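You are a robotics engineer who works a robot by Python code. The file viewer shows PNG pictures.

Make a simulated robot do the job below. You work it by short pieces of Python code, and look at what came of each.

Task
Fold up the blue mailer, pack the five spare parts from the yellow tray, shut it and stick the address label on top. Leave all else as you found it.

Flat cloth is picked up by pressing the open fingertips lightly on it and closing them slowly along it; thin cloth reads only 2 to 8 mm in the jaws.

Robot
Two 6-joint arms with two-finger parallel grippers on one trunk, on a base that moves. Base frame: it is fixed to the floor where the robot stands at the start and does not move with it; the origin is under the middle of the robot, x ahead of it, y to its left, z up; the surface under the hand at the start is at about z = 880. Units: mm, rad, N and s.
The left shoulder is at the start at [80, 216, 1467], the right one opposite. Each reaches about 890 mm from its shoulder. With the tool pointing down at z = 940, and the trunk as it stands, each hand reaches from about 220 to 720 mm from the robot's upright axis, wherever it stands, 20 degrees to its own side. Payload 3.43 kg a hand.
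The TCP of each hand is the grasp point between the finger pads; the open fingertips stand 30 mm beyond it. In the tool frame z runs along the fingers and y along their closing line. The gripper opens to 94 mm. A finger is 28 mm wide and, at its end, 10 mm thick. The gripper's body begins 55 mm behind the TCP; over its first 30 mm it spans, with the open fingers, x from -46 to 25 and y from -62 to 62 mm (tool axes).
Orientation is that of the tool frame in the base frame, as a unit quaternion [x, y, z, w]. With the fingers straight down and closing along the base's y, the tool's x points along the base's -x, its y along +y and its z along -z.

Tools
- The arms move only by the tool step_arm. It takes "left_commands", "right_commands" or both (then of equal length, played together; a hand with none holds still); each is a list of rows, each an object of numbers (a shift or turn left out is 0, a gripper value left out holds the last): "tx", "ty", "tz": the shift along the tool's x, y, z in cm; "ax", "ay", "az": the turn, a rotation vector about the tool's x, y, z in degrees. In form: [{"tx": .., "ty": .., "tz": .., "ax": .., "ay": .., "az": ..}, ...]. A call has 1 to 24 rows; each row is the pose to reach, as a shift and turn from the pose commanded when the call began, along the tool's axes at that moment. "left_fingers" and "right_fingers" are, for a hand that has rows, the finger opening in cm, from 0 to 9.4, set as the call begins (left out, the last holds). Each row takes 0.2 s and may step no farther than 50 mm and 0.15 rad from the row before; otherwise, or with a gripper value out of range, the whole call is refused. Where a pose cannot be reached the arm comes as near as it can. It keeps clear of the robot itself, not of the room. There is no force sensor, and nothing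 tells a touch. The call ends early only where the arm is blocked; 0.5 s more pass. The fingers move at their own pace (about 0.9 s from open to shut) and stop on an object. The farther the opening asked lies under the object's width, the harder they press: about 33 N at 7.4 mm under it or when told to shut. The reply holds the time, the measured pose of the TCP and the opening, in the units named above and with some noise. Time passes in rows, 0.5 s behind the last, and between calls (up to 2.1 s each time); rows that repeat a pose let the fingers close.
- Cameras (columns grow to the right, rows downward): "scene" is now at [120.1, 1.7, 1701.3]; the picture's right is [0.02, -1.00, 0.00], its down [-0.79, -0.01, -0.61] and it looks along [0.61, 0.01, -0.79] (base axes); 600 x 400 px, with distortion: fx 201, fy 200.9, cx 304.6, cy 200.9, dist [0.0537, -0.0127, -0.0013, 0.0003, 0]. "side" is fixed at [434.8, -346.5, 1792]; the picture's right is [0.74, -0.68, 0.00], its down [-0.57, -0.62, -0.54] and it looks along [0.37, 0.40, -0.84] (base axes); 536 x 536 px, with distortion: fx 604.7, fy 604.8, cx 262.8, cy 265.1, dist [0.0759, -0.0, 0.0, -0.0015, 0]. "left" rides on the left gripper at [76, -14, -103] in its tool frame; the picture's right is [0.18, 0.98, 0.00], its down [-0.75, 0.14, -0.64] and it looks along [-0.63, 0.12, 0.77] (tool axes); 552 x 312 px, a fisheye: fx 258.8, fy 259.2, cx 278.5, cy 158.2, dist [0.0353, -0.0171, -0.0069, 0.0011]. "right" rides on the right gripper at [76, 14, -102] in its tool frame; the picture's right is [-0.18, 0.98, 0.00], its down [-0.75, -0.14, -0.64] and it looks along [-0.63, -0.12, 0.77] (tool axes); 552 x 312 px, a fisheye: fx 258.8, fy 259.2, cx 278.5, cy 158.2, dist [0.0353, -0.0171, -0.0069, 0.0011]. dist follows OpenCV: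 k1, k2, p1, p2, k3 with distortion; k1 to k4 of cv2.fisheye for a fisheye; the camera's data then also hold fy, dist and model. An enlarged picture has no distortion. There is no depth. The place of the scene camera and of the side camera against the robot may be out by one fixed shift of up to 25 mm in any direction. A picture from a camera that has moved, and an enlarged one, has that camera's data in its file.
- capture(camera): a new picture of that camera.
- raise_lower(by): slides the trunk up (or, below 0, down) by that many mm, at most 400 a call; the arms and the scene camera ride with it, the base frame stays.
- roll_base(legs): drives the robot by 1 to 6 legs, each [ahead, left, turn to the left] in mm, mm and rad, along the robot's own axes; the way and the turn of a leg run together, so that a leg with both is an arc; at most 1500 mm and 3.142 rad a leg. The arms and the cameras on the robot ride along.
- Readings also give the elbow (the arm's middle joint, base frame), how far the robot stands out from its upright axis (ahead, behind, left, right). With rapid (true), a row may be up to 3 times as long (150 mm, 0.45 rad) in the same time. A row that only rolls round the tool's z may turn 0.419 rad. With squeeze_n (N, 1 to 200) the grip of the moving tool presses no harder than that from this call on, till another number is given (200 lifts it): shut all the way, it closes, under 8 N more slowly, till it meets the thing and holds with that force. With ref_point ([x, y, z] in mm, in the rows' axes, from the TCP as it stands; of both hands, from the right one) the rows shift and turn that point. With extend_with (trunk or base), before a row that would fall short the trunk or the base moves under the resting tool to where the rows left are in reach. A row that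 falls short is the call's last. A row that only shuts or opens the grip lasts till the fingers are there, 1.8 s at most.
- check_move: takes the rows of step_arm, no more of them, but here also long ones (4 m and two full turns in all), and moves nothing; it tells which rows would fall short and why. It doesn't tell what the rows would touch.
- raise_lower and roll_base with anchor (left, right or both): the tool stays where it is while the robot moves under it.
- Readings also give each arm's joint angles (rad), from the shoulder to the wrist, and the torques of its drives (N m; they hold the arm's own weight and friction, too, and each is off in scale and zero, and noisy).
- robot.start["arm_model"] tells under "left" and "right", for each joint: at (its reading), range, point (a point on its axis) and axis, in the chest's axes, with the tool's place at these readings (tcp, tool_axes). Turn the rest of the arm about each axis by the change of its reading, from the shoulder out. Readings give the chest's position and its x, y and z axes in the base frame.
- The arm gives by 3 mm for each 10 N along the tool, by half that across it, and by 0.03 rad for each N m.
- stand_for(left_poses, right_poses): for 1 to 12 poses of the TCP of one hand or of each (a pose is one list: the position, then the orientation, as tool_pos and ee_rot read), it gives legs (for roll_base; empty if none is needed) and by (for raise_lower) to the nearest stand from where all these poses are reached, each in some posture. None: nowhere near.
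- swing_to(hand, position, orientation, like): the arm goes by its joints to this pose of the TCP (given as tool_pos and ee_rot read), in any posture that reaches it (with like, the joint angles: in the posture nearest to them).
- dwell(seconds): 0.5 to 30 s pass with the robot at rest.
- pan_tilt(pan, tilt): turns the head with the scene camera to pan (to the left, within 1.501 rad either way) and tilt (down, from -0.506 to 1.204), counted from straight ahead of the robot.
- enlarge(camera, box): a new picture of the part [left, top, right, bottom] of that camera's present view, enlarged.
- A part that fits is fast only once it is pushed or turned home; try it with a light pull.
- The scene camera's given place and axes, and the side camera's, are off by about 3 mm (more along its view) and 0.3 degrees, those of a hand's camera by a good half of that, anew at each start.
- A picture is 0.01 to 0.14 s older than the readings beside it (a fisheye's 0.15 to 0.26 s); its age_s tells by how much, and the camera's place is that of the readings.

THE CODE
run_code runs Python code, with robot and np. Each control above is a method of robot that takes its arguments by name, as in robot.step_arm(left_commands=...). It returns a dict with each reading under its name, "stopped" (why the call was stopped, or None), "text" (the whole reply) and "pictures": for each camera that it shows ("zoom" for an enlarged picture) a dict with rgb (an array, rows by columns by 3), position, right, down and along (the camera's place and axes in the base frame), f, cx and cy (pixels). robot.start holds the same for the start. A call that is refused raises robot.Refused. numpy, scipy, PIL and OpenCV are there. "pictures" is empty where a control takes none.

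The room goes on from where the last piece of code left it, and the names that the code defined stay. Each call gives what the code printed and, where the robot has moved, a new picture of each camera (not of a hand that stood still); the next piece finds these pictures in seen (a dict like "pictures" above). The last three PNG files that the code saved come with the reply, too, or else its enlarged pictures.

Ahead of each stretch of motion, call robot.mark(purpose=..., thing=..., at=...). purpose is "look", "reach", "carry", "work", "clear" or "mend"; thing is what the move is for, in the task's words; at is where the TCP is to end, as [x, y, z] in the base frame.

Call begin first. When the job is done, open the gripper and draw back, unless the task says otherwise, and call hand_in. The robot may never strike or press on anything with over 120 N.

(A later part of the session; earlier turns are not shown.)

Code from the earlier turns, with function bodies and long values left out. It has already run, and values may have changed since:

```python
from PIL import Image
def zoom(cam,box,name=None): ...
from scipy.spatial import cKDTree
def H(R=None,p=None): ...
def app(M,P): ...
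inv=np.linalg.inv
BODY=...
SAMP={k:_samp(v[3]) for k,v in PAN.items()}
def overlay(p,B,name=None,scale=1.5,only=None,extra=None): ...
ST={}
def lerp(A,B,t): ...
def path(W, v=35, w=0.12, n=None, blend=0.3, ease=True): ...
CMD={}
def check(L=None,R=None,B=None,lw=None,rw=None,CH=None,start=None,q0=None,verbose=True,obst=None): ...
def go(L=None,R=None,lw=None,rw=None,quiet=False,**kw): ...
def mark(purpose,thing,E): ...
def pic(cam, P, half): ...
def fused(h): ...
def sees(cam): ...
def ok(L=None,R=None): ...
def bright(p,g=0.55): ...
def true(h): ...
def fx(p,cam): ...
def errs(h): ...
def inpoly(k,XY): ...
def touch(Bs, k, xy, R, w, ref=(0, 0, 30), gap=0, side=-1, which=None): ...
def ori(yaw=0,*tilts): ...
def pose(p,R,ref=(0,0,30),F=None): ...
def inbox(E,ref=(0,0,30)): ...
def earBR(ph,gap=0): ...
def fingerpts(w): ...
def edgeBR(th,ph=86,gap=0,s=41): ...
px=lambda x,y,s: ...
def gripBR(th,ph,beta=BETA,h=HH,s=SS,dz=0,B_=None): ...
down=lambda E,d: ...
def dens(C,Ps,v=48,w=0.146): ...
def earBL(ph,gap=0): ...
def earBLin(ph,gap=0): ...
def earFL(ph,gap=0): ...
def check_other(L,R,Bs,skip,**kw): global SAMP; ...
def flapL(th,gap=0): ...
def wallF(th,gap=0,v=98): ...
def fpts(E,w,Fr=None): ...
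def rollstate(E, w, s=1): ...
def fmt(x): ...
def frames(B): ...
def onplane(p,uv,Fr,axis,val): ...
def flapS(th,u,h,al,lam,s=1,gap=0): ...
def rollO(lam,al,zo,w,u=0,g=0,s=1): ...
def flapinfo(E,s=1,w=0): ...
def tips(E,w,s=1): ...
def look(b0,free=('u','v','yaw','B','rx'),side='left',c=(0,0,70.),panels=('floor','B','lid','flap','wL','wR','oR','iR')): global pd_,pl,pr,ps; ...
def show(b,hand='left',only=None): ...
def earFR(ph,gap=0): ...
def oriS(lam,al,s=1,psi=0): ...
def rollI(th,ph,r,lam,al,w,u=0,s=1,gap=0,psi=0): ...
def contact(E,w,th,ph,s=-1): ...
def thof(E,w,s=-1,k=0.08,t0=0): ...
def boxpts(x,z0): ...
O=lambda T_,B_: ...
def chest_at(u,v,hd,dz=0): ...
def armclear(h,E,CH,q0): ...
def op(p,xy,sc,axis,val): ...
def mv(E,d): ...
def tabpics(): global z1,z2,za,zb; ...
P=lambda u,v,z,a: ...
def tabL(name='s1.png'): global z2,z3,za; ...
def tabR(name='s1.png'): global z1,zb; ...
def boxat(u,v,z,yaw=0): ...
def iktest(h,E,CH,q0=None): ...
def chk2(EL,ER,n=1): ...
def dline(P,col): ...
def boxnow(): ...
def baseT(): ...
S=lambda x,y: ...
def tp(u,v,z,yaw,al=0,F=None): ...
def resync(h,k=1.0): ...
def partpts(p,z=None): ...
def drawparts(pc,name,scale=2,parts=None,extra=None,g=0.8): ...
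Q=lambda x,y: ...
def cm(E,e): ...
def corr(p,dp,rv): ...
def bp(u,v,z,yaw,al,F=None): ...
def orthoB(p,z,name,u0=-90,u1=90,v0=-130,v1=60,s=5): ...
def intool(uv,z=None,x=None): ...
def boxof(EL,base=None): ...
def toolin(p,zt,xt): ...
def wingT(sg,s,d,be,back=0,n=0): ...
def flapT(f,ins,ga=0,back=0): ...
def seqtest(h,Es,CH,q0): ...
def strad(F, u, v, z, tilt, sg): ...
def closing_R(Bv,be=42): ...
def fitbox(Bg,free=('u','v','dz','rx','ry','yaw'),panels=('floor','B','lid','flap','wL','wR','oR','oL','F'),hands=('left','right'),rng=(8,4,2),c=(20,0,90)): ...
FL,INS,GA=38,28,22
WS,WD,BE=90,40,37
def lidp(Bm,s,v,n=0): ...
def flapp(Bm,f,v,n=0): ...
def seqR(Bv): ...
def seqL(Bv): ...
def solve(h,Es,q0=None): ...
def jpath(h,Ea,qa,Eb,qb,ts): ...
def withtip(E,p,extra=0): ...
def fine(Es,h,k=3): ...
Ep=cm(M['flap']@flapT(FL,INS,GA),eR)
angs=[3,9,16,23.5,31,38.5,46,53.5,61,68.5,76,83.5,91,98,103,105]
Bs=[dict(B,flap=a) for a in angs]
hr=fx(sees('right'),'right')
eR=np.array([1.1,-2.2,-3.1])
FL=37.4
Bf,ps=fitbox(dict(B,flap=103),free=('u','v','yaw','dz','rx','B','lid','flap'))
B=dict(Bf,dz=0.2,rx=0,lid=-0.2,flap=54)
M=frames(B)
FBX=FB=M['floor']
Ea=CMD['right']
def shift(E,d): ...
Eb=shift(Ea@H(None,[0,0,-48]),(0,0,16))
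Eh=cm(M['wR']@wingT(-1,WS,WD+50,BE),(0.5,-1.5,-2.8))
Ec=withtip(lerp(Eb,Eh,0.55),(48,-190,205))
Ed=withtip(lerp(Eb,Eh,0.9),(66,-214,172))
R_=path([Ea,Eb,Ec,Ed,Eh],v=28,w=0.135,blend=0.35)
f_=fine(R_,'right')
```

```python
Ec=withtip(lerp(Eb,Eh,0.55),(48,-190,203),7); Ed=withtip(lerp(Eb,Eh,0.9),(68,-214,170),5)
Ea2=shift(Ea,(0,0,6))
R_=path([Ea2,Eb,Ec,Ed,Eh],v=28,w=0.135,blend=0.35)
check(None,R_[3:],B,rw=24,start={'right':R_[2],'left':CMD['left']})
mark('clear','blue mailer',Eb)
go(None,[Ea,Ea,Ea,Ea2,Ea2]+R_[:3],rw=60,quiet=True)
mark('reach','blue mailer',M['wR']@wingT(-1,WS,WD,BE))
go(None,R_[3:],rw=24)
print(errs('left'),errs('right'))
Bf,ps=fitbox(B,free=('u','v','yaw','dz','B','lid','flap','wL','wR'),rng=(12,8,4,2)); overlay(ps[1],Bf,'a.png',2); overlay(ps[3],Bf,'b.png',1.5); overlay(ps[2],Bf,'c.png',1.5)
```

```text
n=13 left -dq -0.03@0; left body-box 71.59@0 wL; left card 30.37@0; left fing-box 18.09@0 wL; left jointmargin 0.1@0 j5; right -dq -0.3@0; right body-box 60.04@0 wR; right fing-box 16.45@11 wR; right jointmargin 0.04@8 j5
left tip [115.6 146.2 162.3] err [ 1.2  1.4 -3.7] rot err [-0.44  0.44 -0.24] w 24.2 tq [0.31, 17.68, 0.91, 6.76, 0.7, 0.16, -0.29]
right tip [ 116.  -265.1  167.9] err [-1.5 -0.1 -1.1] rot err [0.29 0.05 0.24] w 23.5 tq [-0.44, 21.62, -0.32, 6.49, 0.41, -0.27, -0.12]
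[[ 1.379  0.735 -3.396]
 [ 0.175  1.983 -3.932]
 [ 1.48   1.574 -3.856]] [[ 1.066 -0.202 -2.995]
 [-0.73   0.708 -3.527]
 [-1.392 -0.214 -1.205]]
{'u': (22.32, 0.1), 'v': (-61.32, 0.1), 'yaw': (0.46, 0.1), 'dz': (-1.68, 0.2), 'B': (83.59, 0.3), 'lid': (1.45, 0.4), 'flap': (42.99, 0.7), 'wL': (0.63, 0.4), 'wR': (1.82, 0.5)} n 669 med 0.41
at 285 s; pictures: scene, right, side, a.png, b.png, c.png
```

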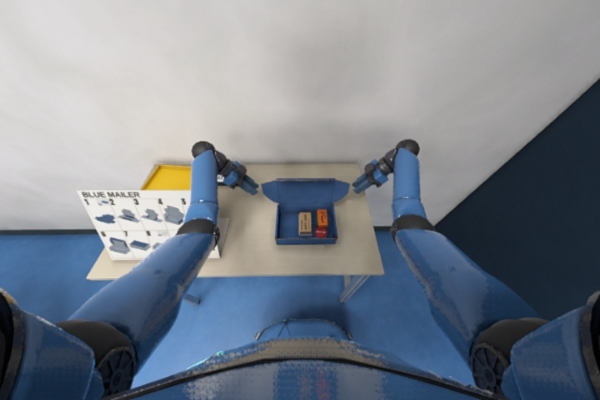

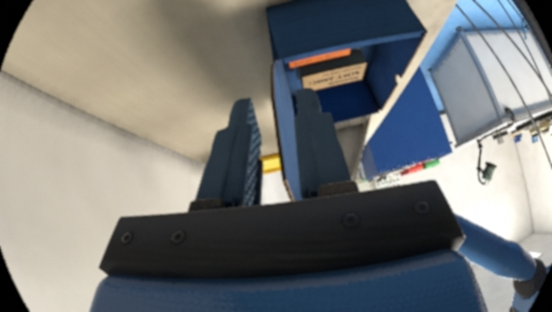

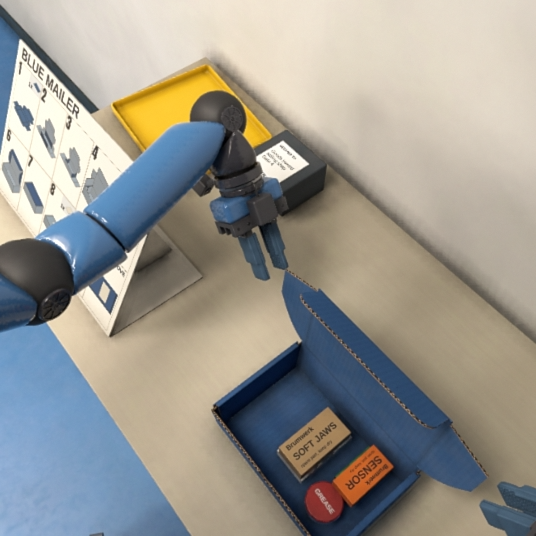

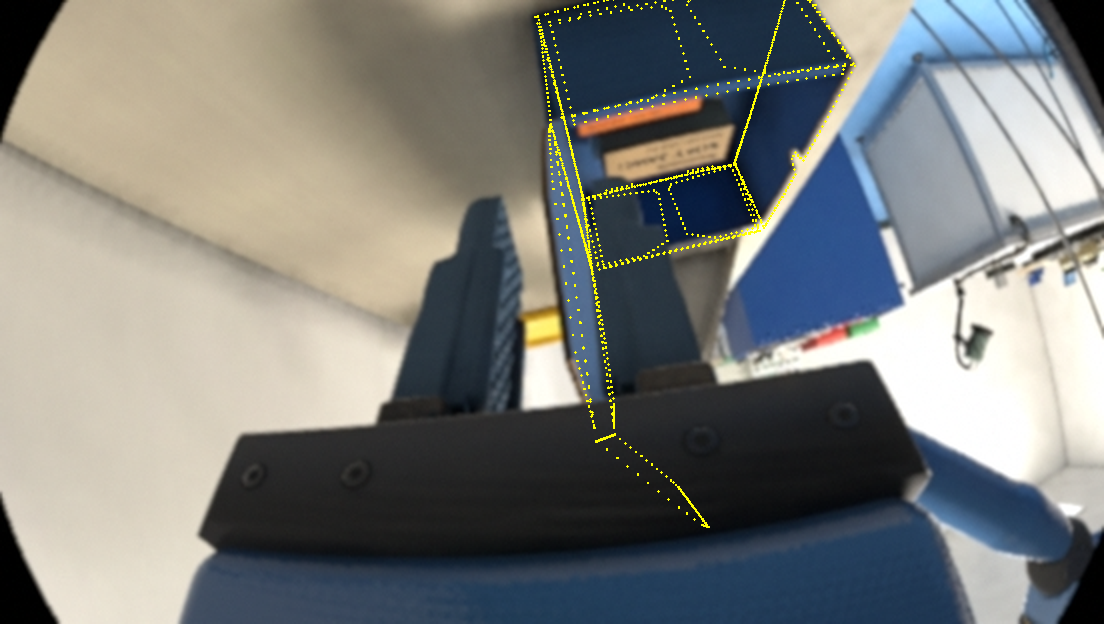

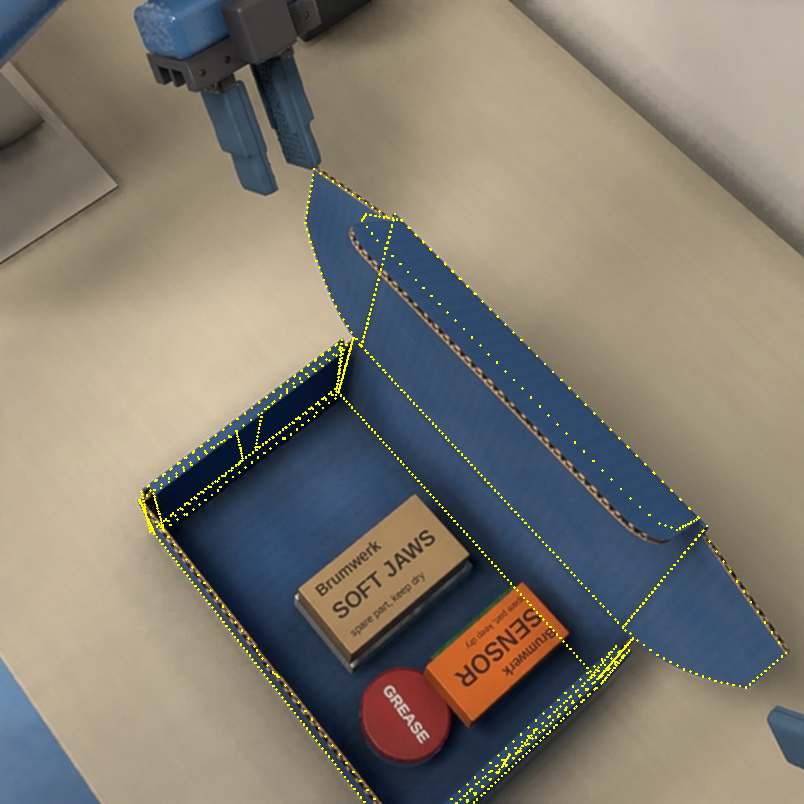

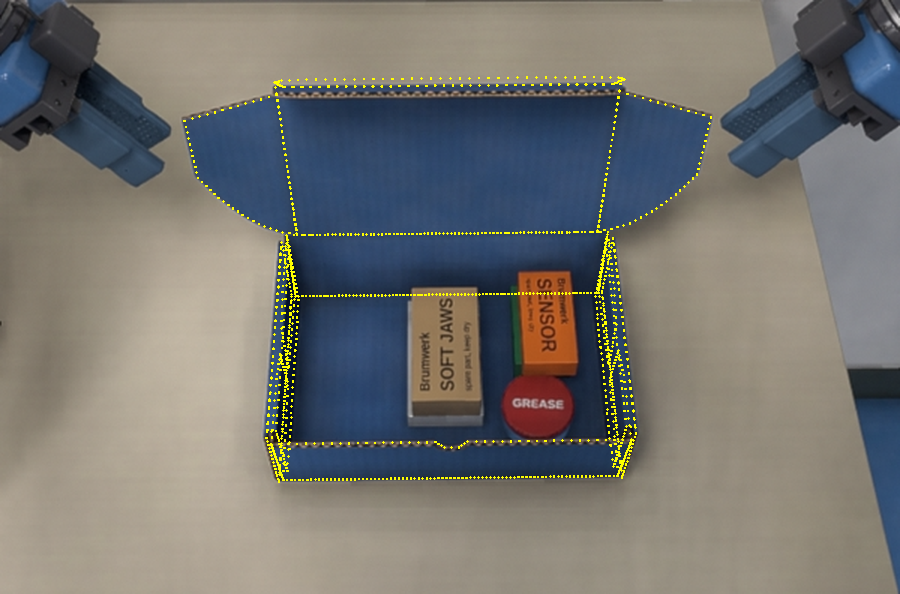

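```python
Bs_=[]
for i in range(3):
    Bf,ps=fitbox(dict(B,dz=0),free=('u','v','yaw','B','lid'),panels=('floor','B','wL','wR','oR','oL','F'),rng=(5,3,2)); Bs_.append(Bf)
B=dict(Bf,**{k:float(np.mean([b[k] for b in Bs_])) for k in('u','v','yaw','B','lid')})
B['flap']=55; overlay(ps[3],B,'b.png',1.5); overlay(ps[2],B,'c.png',1.5)
M=frames(B); FBX=FB=M['floor']
wa=[3,9,16.5,24,31.5,39,46.5,54,61.5,69,76.5,84,90,93.5,95]
la=[2.5,7.5,13.5,19.5,25.5,31.5,37.5,43,47.5,50]
Bs=[dict(B,wL=a,wR=a) for a in wa]+[dict(B,wL=95,wR=95,lid=B['lid']+l) for l in la]
L_=[frames(b)['wL']@wingT(1,WS,WD,BE) for b in Bs]; R_=[frames(b)['wR']@wingT(-1,WS,WD,BE) for b in Bs]
st={'left':M['wL']@wingT(1,WS,WD,BE),'right':M['wR']@wingT(-1,WS,WD,BE)}
check_other(L_,R_,Bs,['wL','wR'],lw=7,rw=7,start=st); print(ok([st['left']]+L_,[st['right']]+R_))
for k in ('flap','lid','F','tL'):
    print(k,min(cKDTree(app(frames(b)[k],SAMP[k])).query(np.vstack([app(E,BODY['left']),app(E,fingerpts(7))]))[0].min() for b,E in zip(Bs[10:],L_[10:])).round(1))
Bp=BODY['left']; m=(Bp[:,0]<-40)&(Bp[:,2]>-100); print(Bp[m].min(0),Bp[m].max(0))
```

```text
{'u': (21.68, 0.1), 'v': (-60.93, 0.1), 'yaw': (0.29, 0.0), 'B': (83.87, 0.2), 'lid': (1.7, 0.3)} n 594 med 0.61
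{'u': (21.68, 0.1), 'v': (-60.93, 0.1), 'yaw': (0.29, 0.0), 'B': (83.87, 0.2), 'lid': (1.71, 0.3)} n 594 med 0.6
{'u': (21.68, 0.1), 'v': (-60.93, 0.1), 'yaw': (0.29, 0.0), 'B': (83.86, 0.2), 'lid': (1.71, 0.3)} n 594 med 0.6
n=25 arm-arm 81.81@24; left -dq -0.27@22; left body-box 1.45@14 flap; left body-z 27.69@24; left card 45.02@2; left fing-box 18.42@24 tL; left jointmargin 0.15@0 j5; left tip-z 96.49@24; right -dq -0.32@23; right body-box 1.95@24 flap; right body-z 27.25@24; right fing-box 18.42@24 iR; right jointmargin 0.14@0 j5; right tip-z 96.49@24
True
flap 1.5
lid 28.0
F 21.9
tL 18.4
[-66.    -62.    -99.286] [-44.  62. -55.]
at 285 s; pictures: scene, side, b.png, c.png
```

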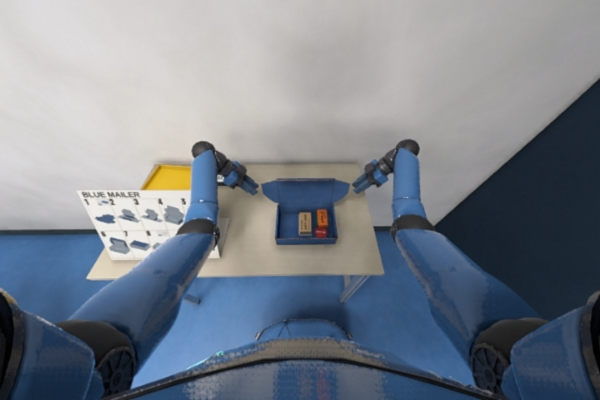

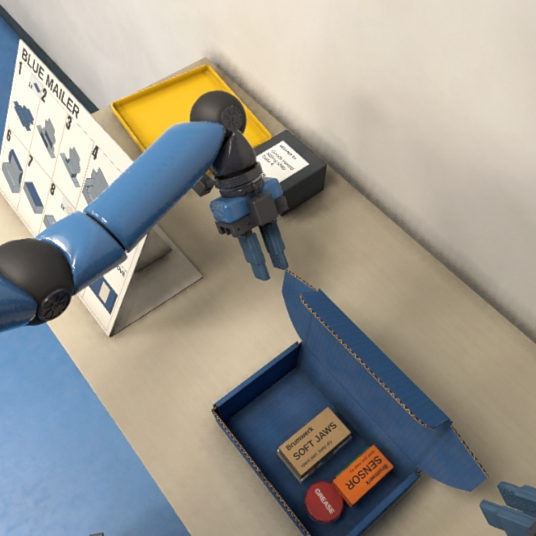

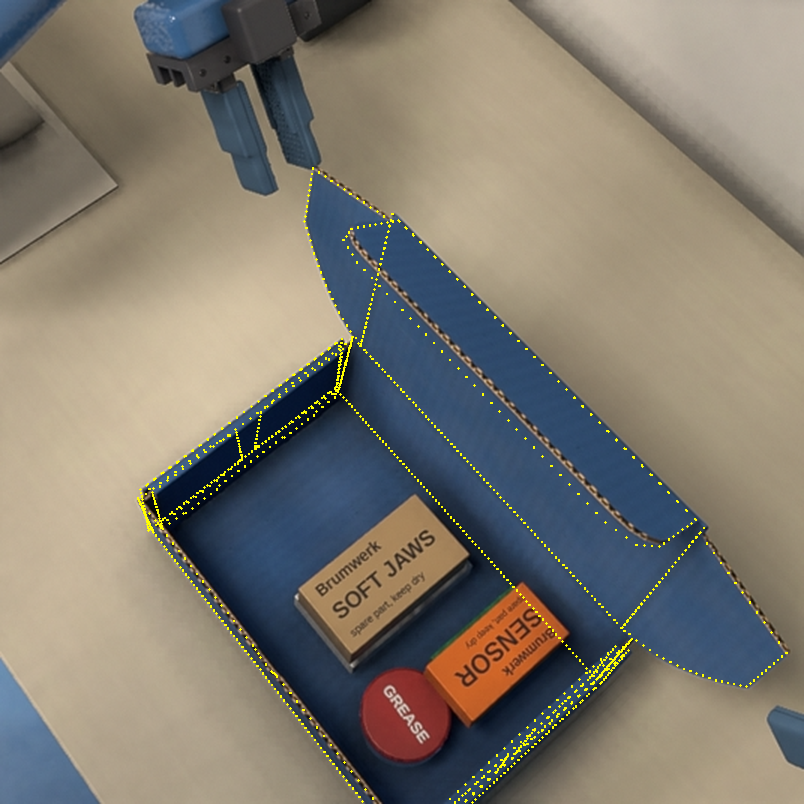

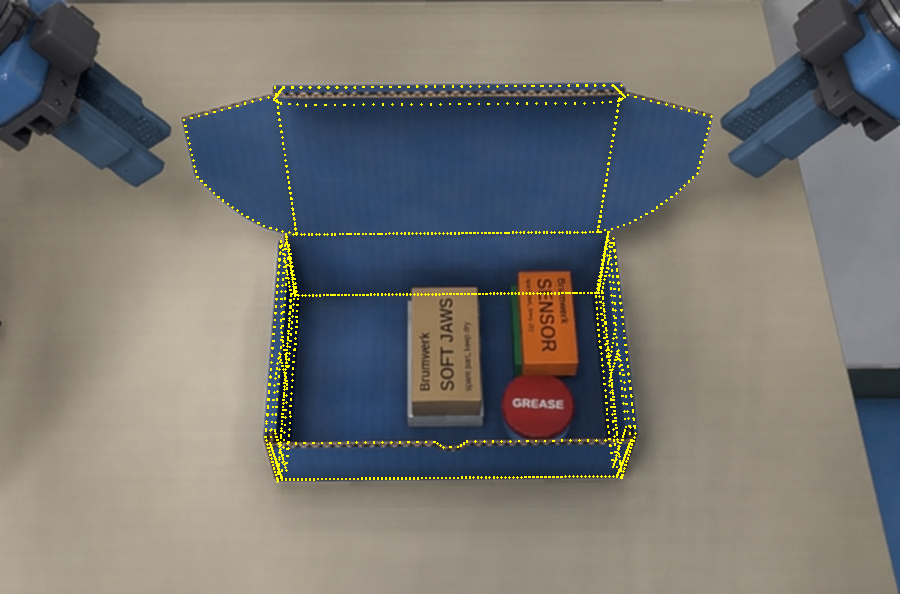

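```python
WS=88
B['flap']=51; B['B']=84.3; B['lid']=1.0; M=frames(B)
eL=np.array([1.0,1.2,-3.5]); eR=np.array([0.0,0.2,-3.0])
EL=cm(M['wL']@wingT(1,WS,WD,BE),eL); ER=cm(M['wR']@wingT(-1,WS,WD,BE),eR)
mark('reach','blue mailer',ER)
go(path([CMD['left'],EL],n=4),path([CMD['right'],ER],n=4))
print(errs('left'),errs('right'))
for h,n in(('left','a.png'),('right','b.png')):
    z=fx(zoom(h,[200,40,360,230]),h); overlay(z,B,n,1.2,only=['wL','wR'])
for h,k in(('left','wL'),('right','wR')): print(app(inv(M[k]),app(lerp(fused(h),true(h),0.33),(0,0,30)))-[155.3,0,0])
```

```text
left tip [114.5  93.6 164.4] err [ 0.4 -0.2 -3.2] rot err [-0.27  0.45 -0.37] w 24.2 tq [0.04, 18.17, 0.46, 7.13, 0.75, 0.32, -0.27]
right tip [ 114.8 -216.3  164.1] err [-1.9 -0.2 -3. ] rot err [0.36 0.37 0.09] w 23.5 tq [0.0, 21.22, 0.17, 6.13, 0.6, -0.12, -0.09]
[[ 0.414  0.532 -4.808]
 [ 0.83  -0.471 -3.605]
 [ 0.694 -0.15  -3.296]] [[ 0.143 -0.131 -3.008]
 [ 0.686 -0.373 -3.501]
 [-1.714 -0.312 -3.166]]
[ 87.628 154.193   1.616]
[  87.857 -155.833    1.498]
at 287 s; pictures: scene, right, left, side, a.png, b.png
```

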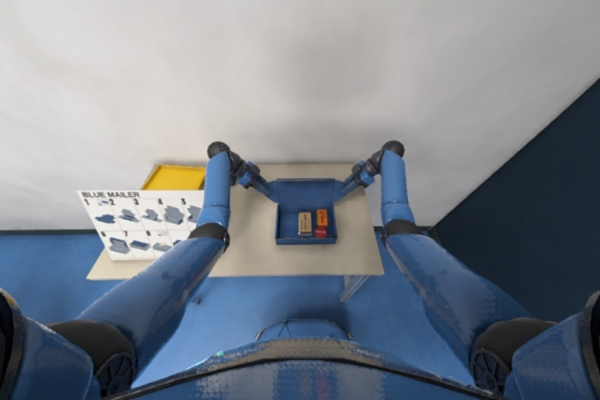

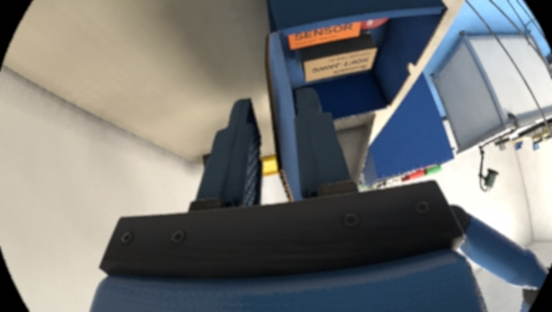

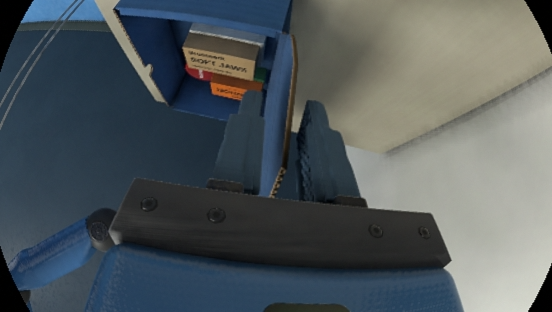

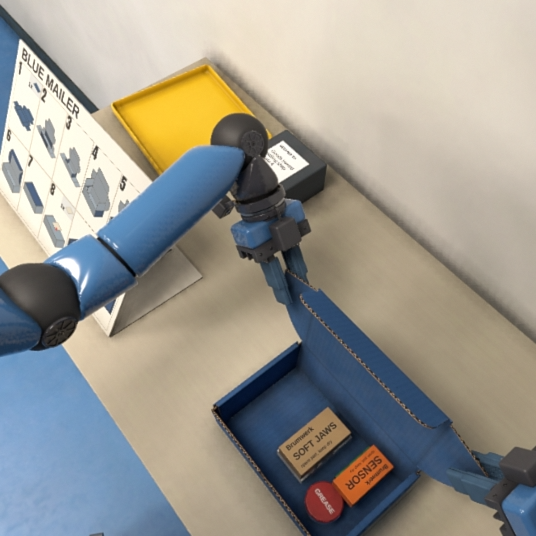

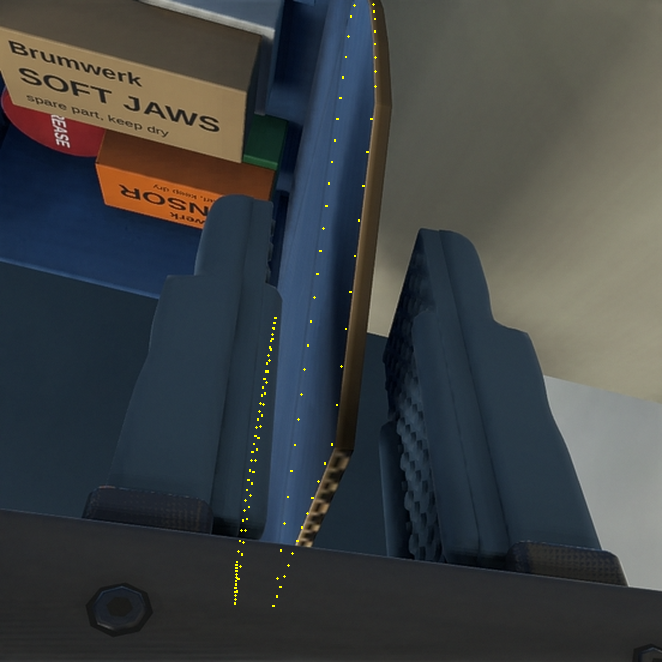

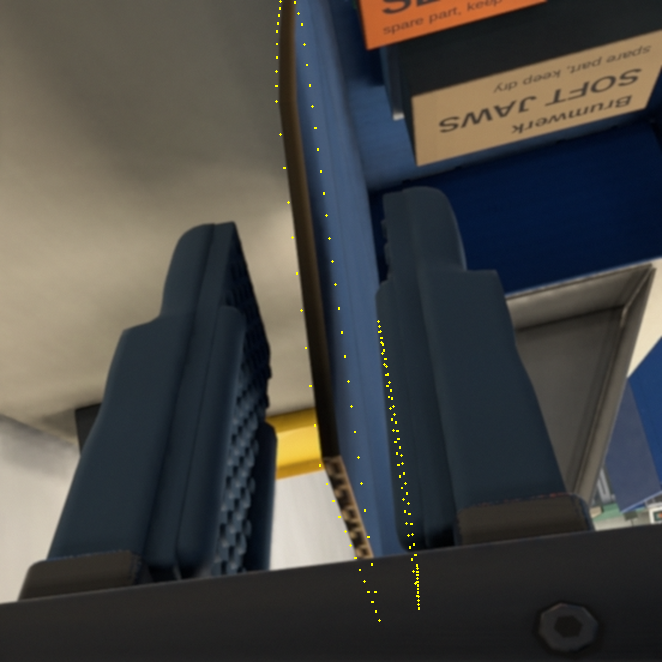

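```python
go([CMD['left']],[CMD['right']],lw=0,rw=0,quiet=True); print(ST['left_grip_width'],ST['right_grip_width'])
assert 4<ST['left_grip_width']<9 and 4<ST['right_grip_width']<9
WDL,WDR=38.9,40.3
eL0=np.array([0.8,0,-3.6]); eR0=np.array([0,-0.1,-3.1]); e1=np.array([0,0,-2.0])
Bs=[dict(B,wL=a,wR=a) for a in wa]
L_=[cm(frames(b)['wL']@wingT(1,WS,WDL,BE),eL0+(e1-eL0)*b['wL']/95) for b in Bs]
R_=[cm(frames(b)['wR']@wingT(-1,WS,WDR,BE),eR0+(e1-eR0)*b['wL']/95) for b in Bs]
mark('work','blue mailer',R_[-1])
go(L_,R_)
print(errs('left'),errs('right'))
Bf,ps=fitbox(Bs[-1],free=('u','v','yaw','dz','B','lid'),panels=('floor','B','lid','oR','oL','F'),rng=(6,3,2))
overlay(ps[0],Bf,'a.png',2); overlay(ps[1],Bf,'b.png',2); overlay(ps[2],Bf,'c.png',1.5)
```

```text
6.3 6.2
left tip [ 76.3  53.3 170.1] err [-0.4  1.9  0.8] rot err [ 0.12  0.05 -0.29] w 6.4 tq [1.35, 9.23, 0.66, 6.89, -0.17, 0.36, -0.11]
right tip [  75.4 -172.5  169.6] err [-1.   0.1  0.2] rot err [ 0.22 -0.14  0.29] w 6.0 tq [0.75, 13.28, -0.19, 5.63, -0.71, 0.48, -0.04]
[[-0.235  0.828 -1.357]
 [-0.62   2.107 -0.145]
 [-0.371  1.885  0.815]] [[-0.935 -0.098 -1.671]
 [-1.231  0.19  -0.871]
 [-1.107 -0.062  0.138]]
{'u': (21.56, 0.3), 'v': (-59.76, 0.2), 'yaw': (0.68, 0.1), 'dz': (-0.02, 0.6), 'B': (80.89, 0.6), 'lid': (5.0, 0.9)} n 281 med 0.16
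at 291 s; pictures: scene, right, left, side, a.png, b.png, c.png
```

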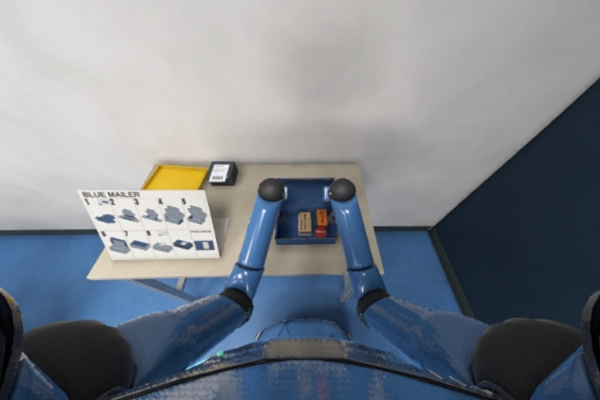

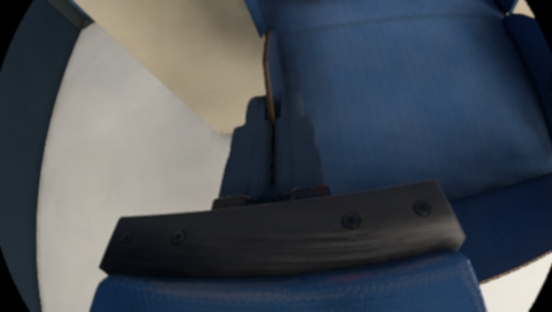

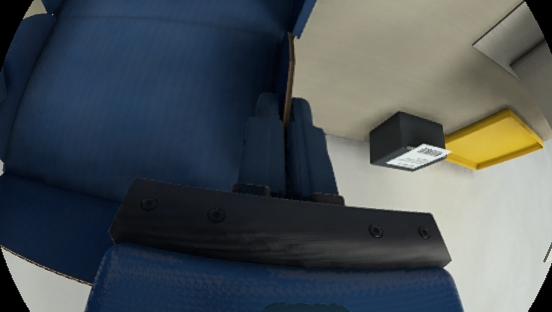

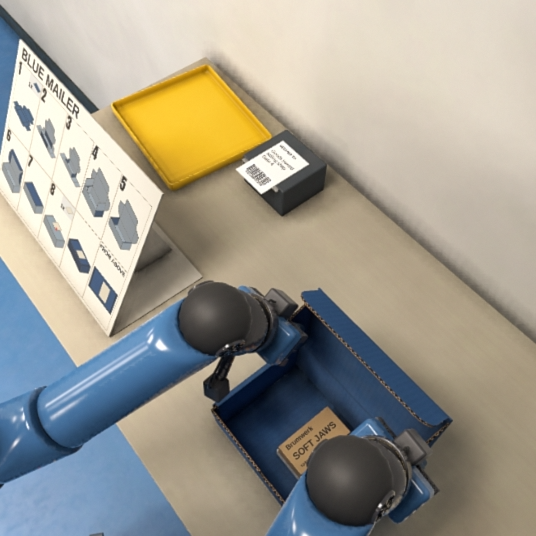

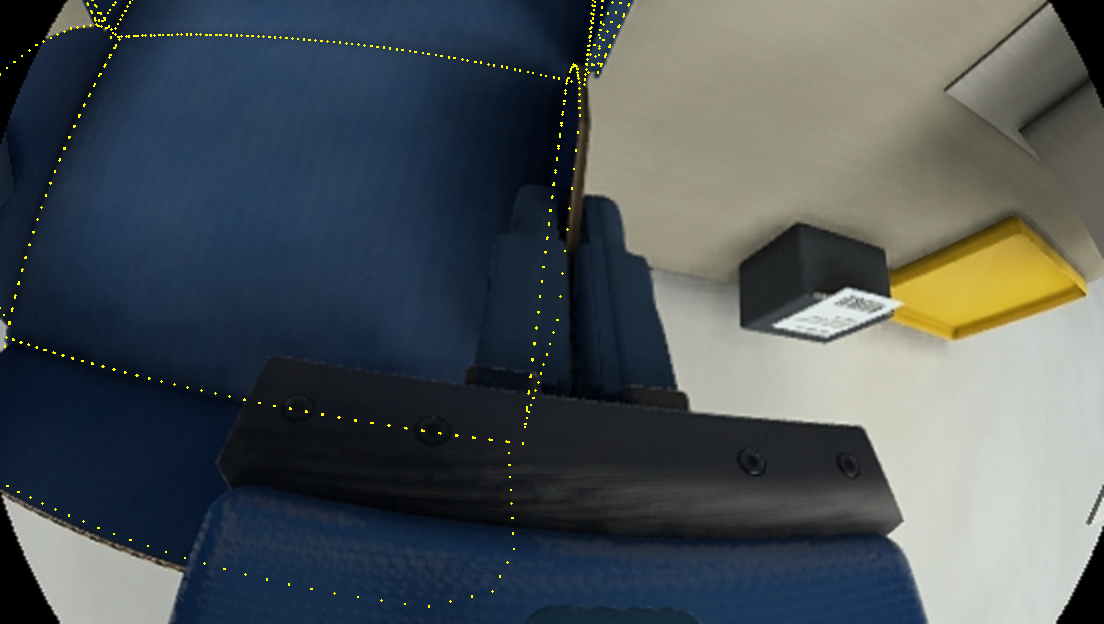

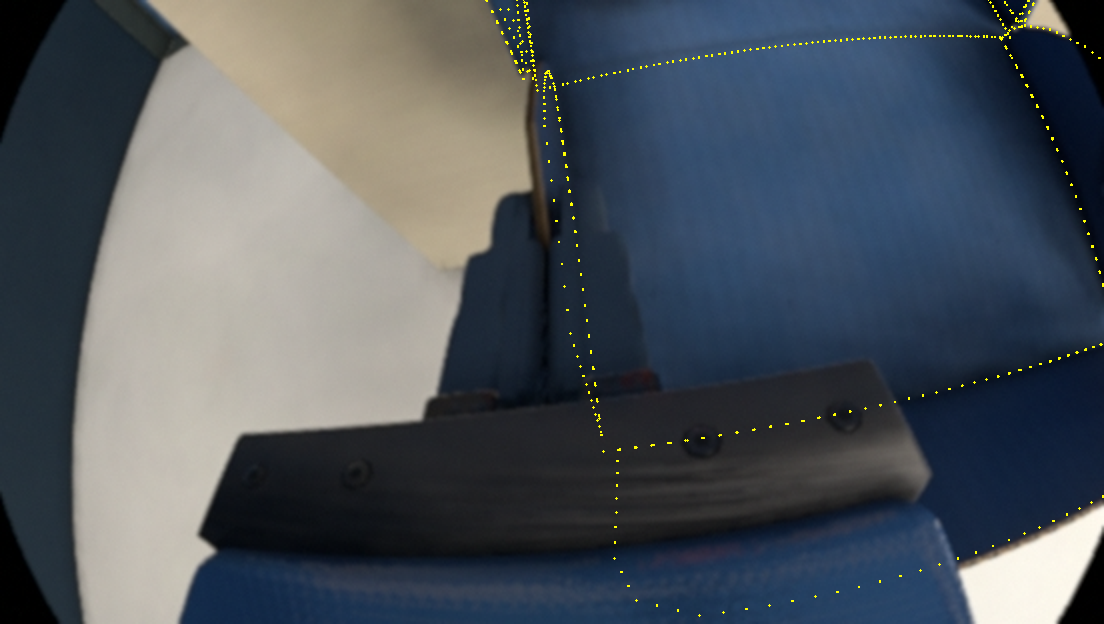

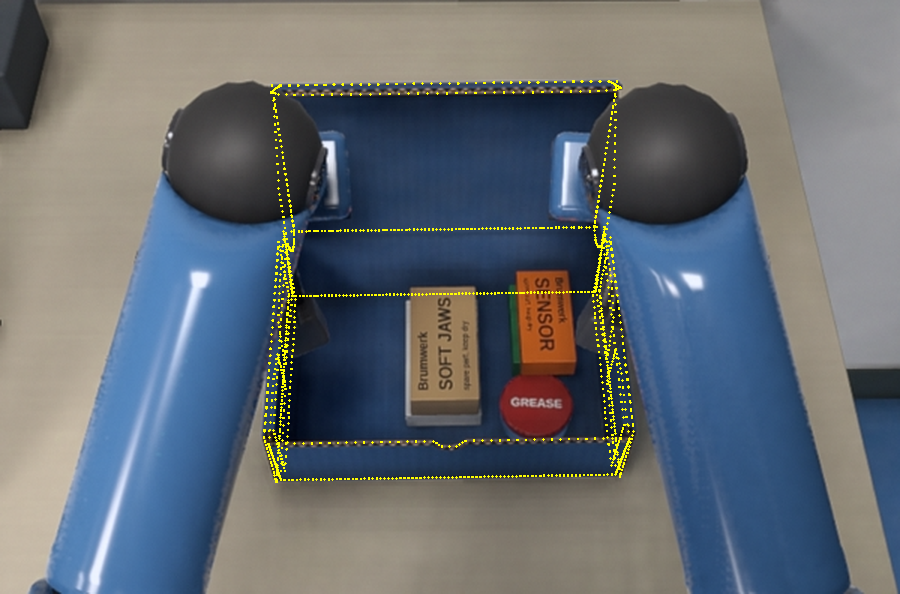

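```python
zl=fx(zoom('left',[250,0,340,90]),'left'); zr=fx(zoom('right',[225,0,315,90]),'right')
Image.fromarray(np.hstack([bright(zl,0.6),bright(zr,0.6)])).save('a.png')
zs1=pic('side',app(FBX,(70,118,90)),45); Image.fromarray(bright(zs1,0.6)).save('b.png')
zs2=pic('side',app(FBX,(70,-118,90)),45); Image.fromarray(bright(zs2,0.6)).save('c.png')
```

```text
at 291 s; pictures: a.png, b.png, c.png
```

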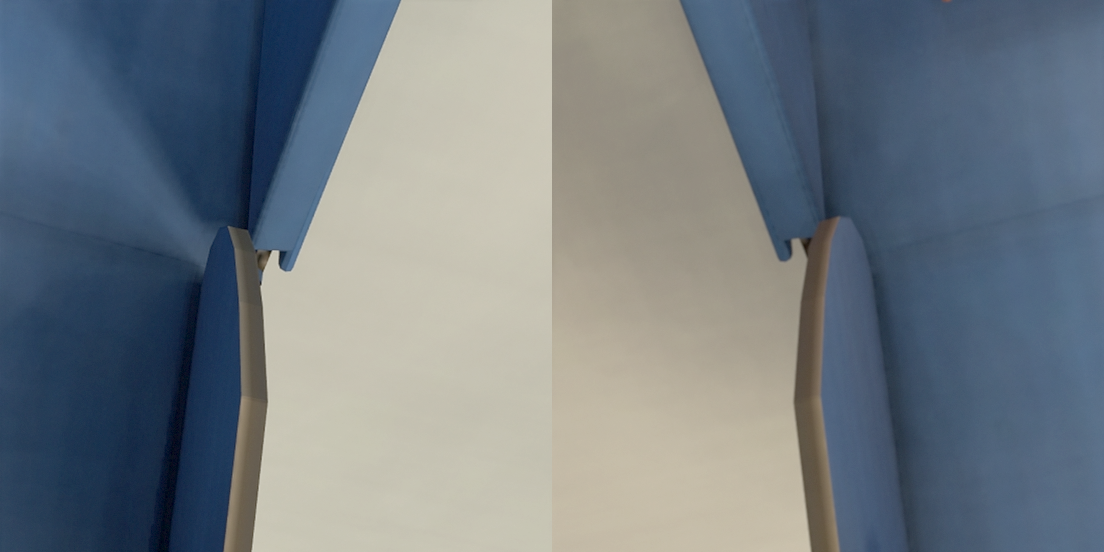

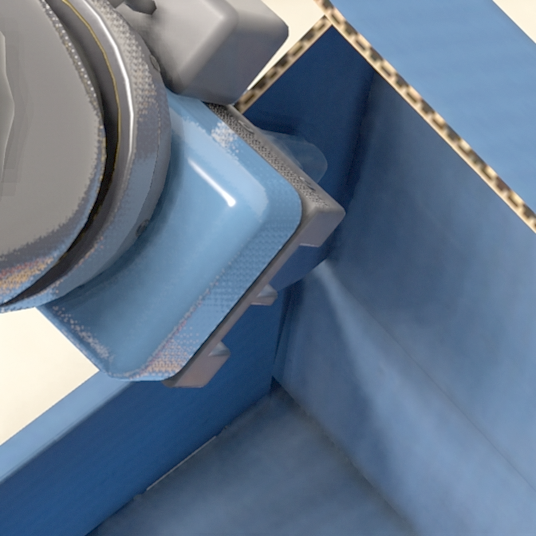

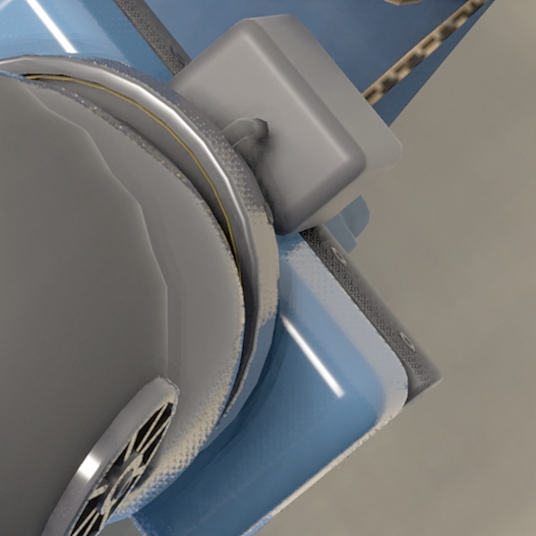

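```python
eL1=np.array([-0.5,-0.9,-0.4]); eR1=np.array([-0.8,0.4,-0.4])
la1=[2.5,7.5,13.5,19.5,25.5,30.5,33]
Bs=[dict(B,wL=95,wR=95,lid=B['lid']+l) for l in la1]
L_=[cm(frames(b)['wL']@wingT(1,WS,WDL,BE),e1+(eL1-e1)*min(1,(i+1)/3)) for i,b in enumerate(Bs)]
R_=[cm(frames(b)['wR']@wingT(-1,WS,WDR,BE),e1+(eR1-e1)*min(1,(i+1)/3)) for i,b in enumerate(Bs)]
assert ok(L_,R_)
mark('work','blue mailer',R_[-1])
go(L_,R_)
print(errs('left'),errs('right'))
zl=fx(zoom('left',[220,0,380,130]),'left'); zr=fx(zoom('right',[185,0,345,130]),'right')
Image.fromarray(np.hstack([bright(zl,0.6),bright(zr,0.6)])).save('a.png')
zs1=pic('side',app(FBX,(20,0,90)),170); overlay(zs1,Bs[-1],'b.png',1.5)
```

```text
left tip [ 32.5  51.6 136.2] err [-0.3 -0.6  0.2] rot err [ 0.28 -0.31 -0.44] w 6.4 tq [1.77, 1.73, 0.78, 6.23, -0.04, 0.02, 0.06]
right tip [  33.7 -174.5  134.8] err [ 0.7 -1.2 -0.5] rot err [ 0.44 -0.28  0.33] w 6.0 tq [0.3, 6.42, 0.19, 5.71, -0.7, 0.14, 0.05]
[[-0.367 -0.587 -1.204]
 [-0.796  0.253  0.496]
 [-0.343 -0.404  0.072]] [[ 0.188 -0.387 -1.543]
 [ 0.157 -0.322 -0.282]
 [ 0.641 -1.453 -0.626]]
at 293 s; pictures: scene, right, left, side, a.png, b.png
```

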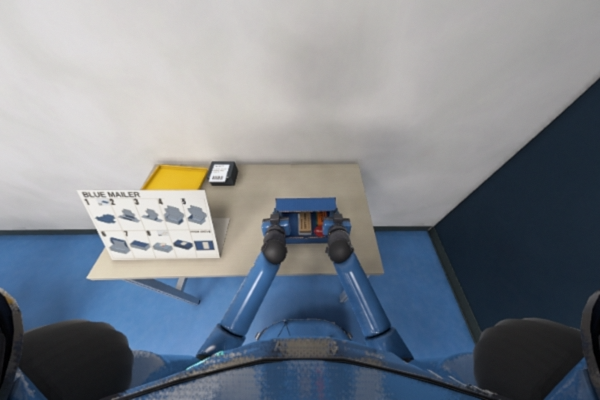

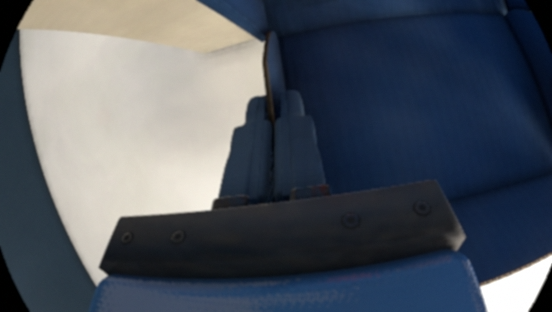

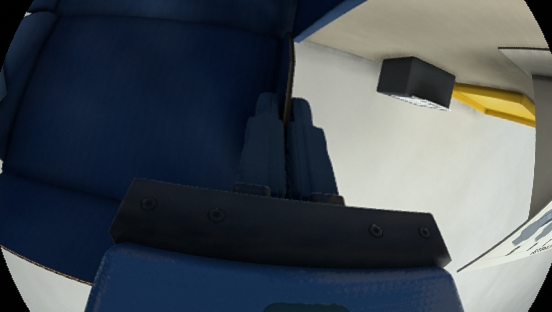

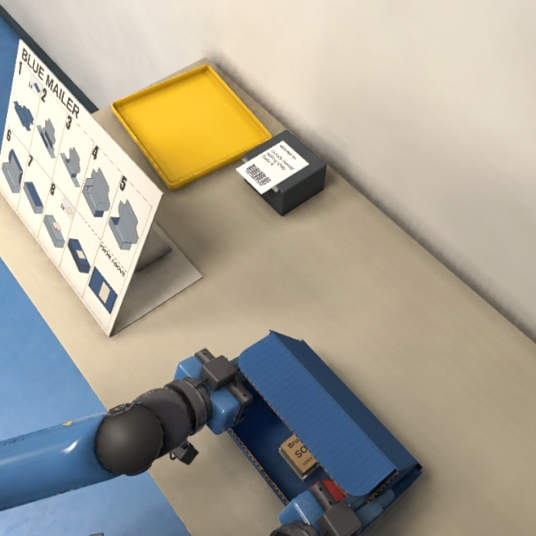

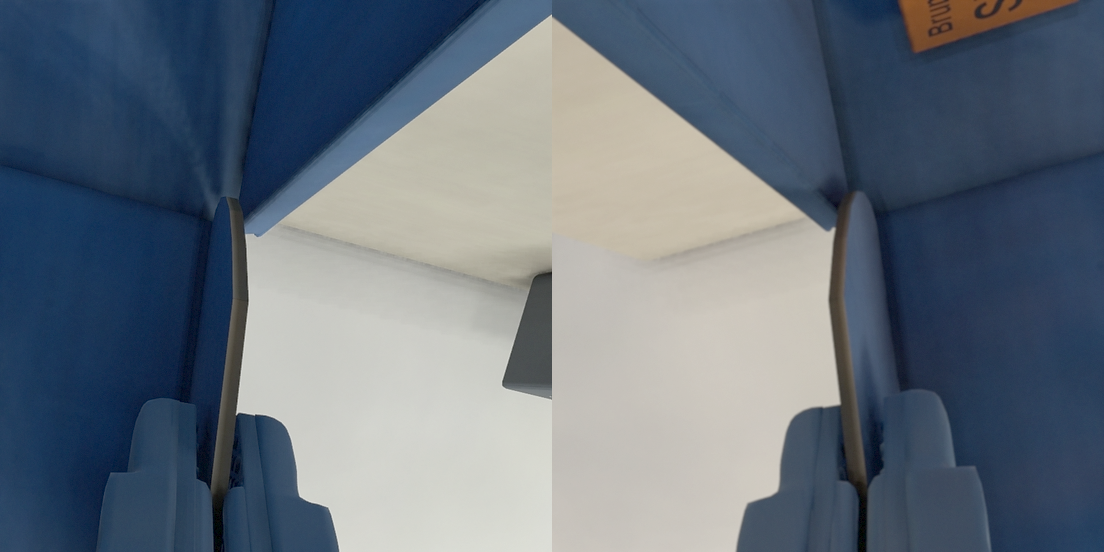

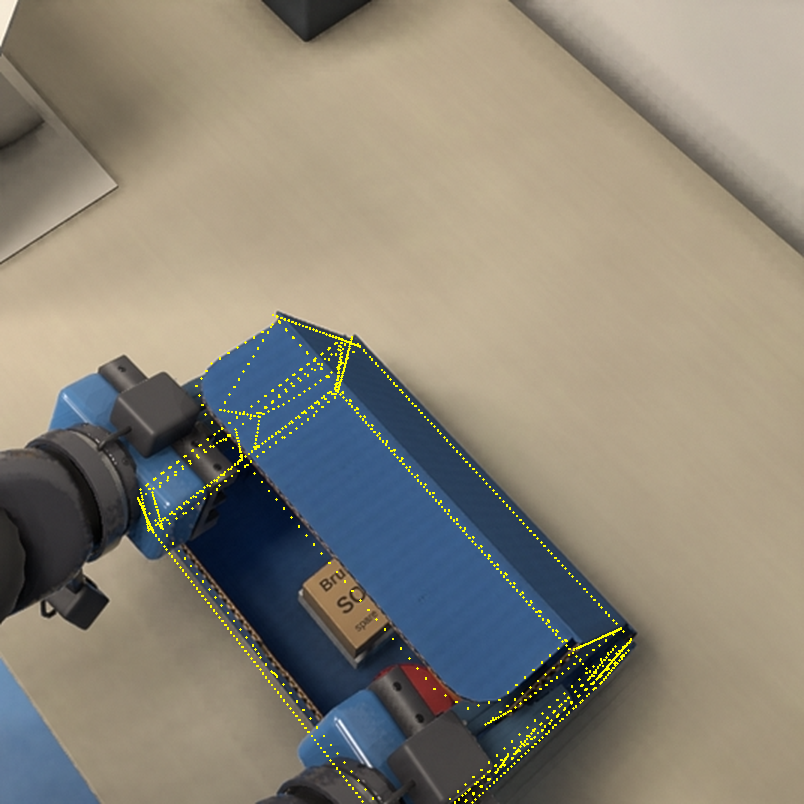

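```python
la2=[35.5,40.5,45.5,49.5,51]
Bs=[dict(B,wL=95,wR=95,lid=B['lid']+l) for l in la2]
L_=[cm(frames(b)['wL']@wingT(1,WS,WDL,BE),eL1) for b in Bs]
R_=[cm(frames(b)['wR']@wingT(-1,WS,WDR,BE),eR1) for b in Bs]
check_other(L_,R_,Bs,['wL','wR','flap'],lw=7,rw=7)
assert ok(L_,R_)
mark('work','blue mailer',R_[-1])
go(L_,R_)
print(errs('left'),errs('right'))
Bf,ps=fitbox(Bs[-1],free=('u','v','yaw','B','lid','F','flap'),panels=('floor','B','lid','flap','oR','oL','F'),rng=(6,3,2))
overlay(ps[3],Bf,'a.png',1.5); overlay(ps[2],Bf,'b.png',1.5); overlay(ps[0],Bf,'c.png',2)
```

```text
n=5 arm-arm 83.19@4; left -dq -0.28@2; left body-box 19.06@4 F; left body-z 24.44@4; left fing-box 17.1@4 iL; left jointmargin 0.69@0 j3; left tip-z 95.16@4; right -dq -0.32@2; right body-box 18.32@4 F; right body-z 23.1@4; right fing-box 16.06@4 tR; right jointmargin 0.67@0 j3; right tip-z 94.15@4
left tip [ 18.8  52.3 110.6] err [0.6 0.2 1. ] rot err [ 0.41 -0.31 -0.44] w 6.4 tq [0.76, 0.17, 0.85, 5.79, 0.14, 0.05, 0.02]
right tip [  16.9 -174.3  107.5] err [-1.8 -1.  -1.1] rot err [ 0.26 -0.05  0.34] w 6.0 tq [0.51, 5.3, -0.2, 5.78, -0.61, -0.34, 0.08]
[[ 0.765 -0.082  0.444]
 [ 0.344  0.95   0.934]
 [ 0.56   0.45   0.829]] [[-0.942 -1.336 -1.248]
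 [-0.658  0.348  0.12 ]
 [-1.809 -1.192 -1.131]]
{'u': (26.85, 0.1), 'v': (-60.22, 0.2), 'yaw': (0.23, 0.1), 'B': (85.14, 0.1), 'lid': (51.56, 0.2), 'F': (83.19, 0.3), 'flap': (49.03, 0.6)} n 493 med 0.18
at 294 s; pictures: scene, right, left, side, a.png, b.png, c.png
```

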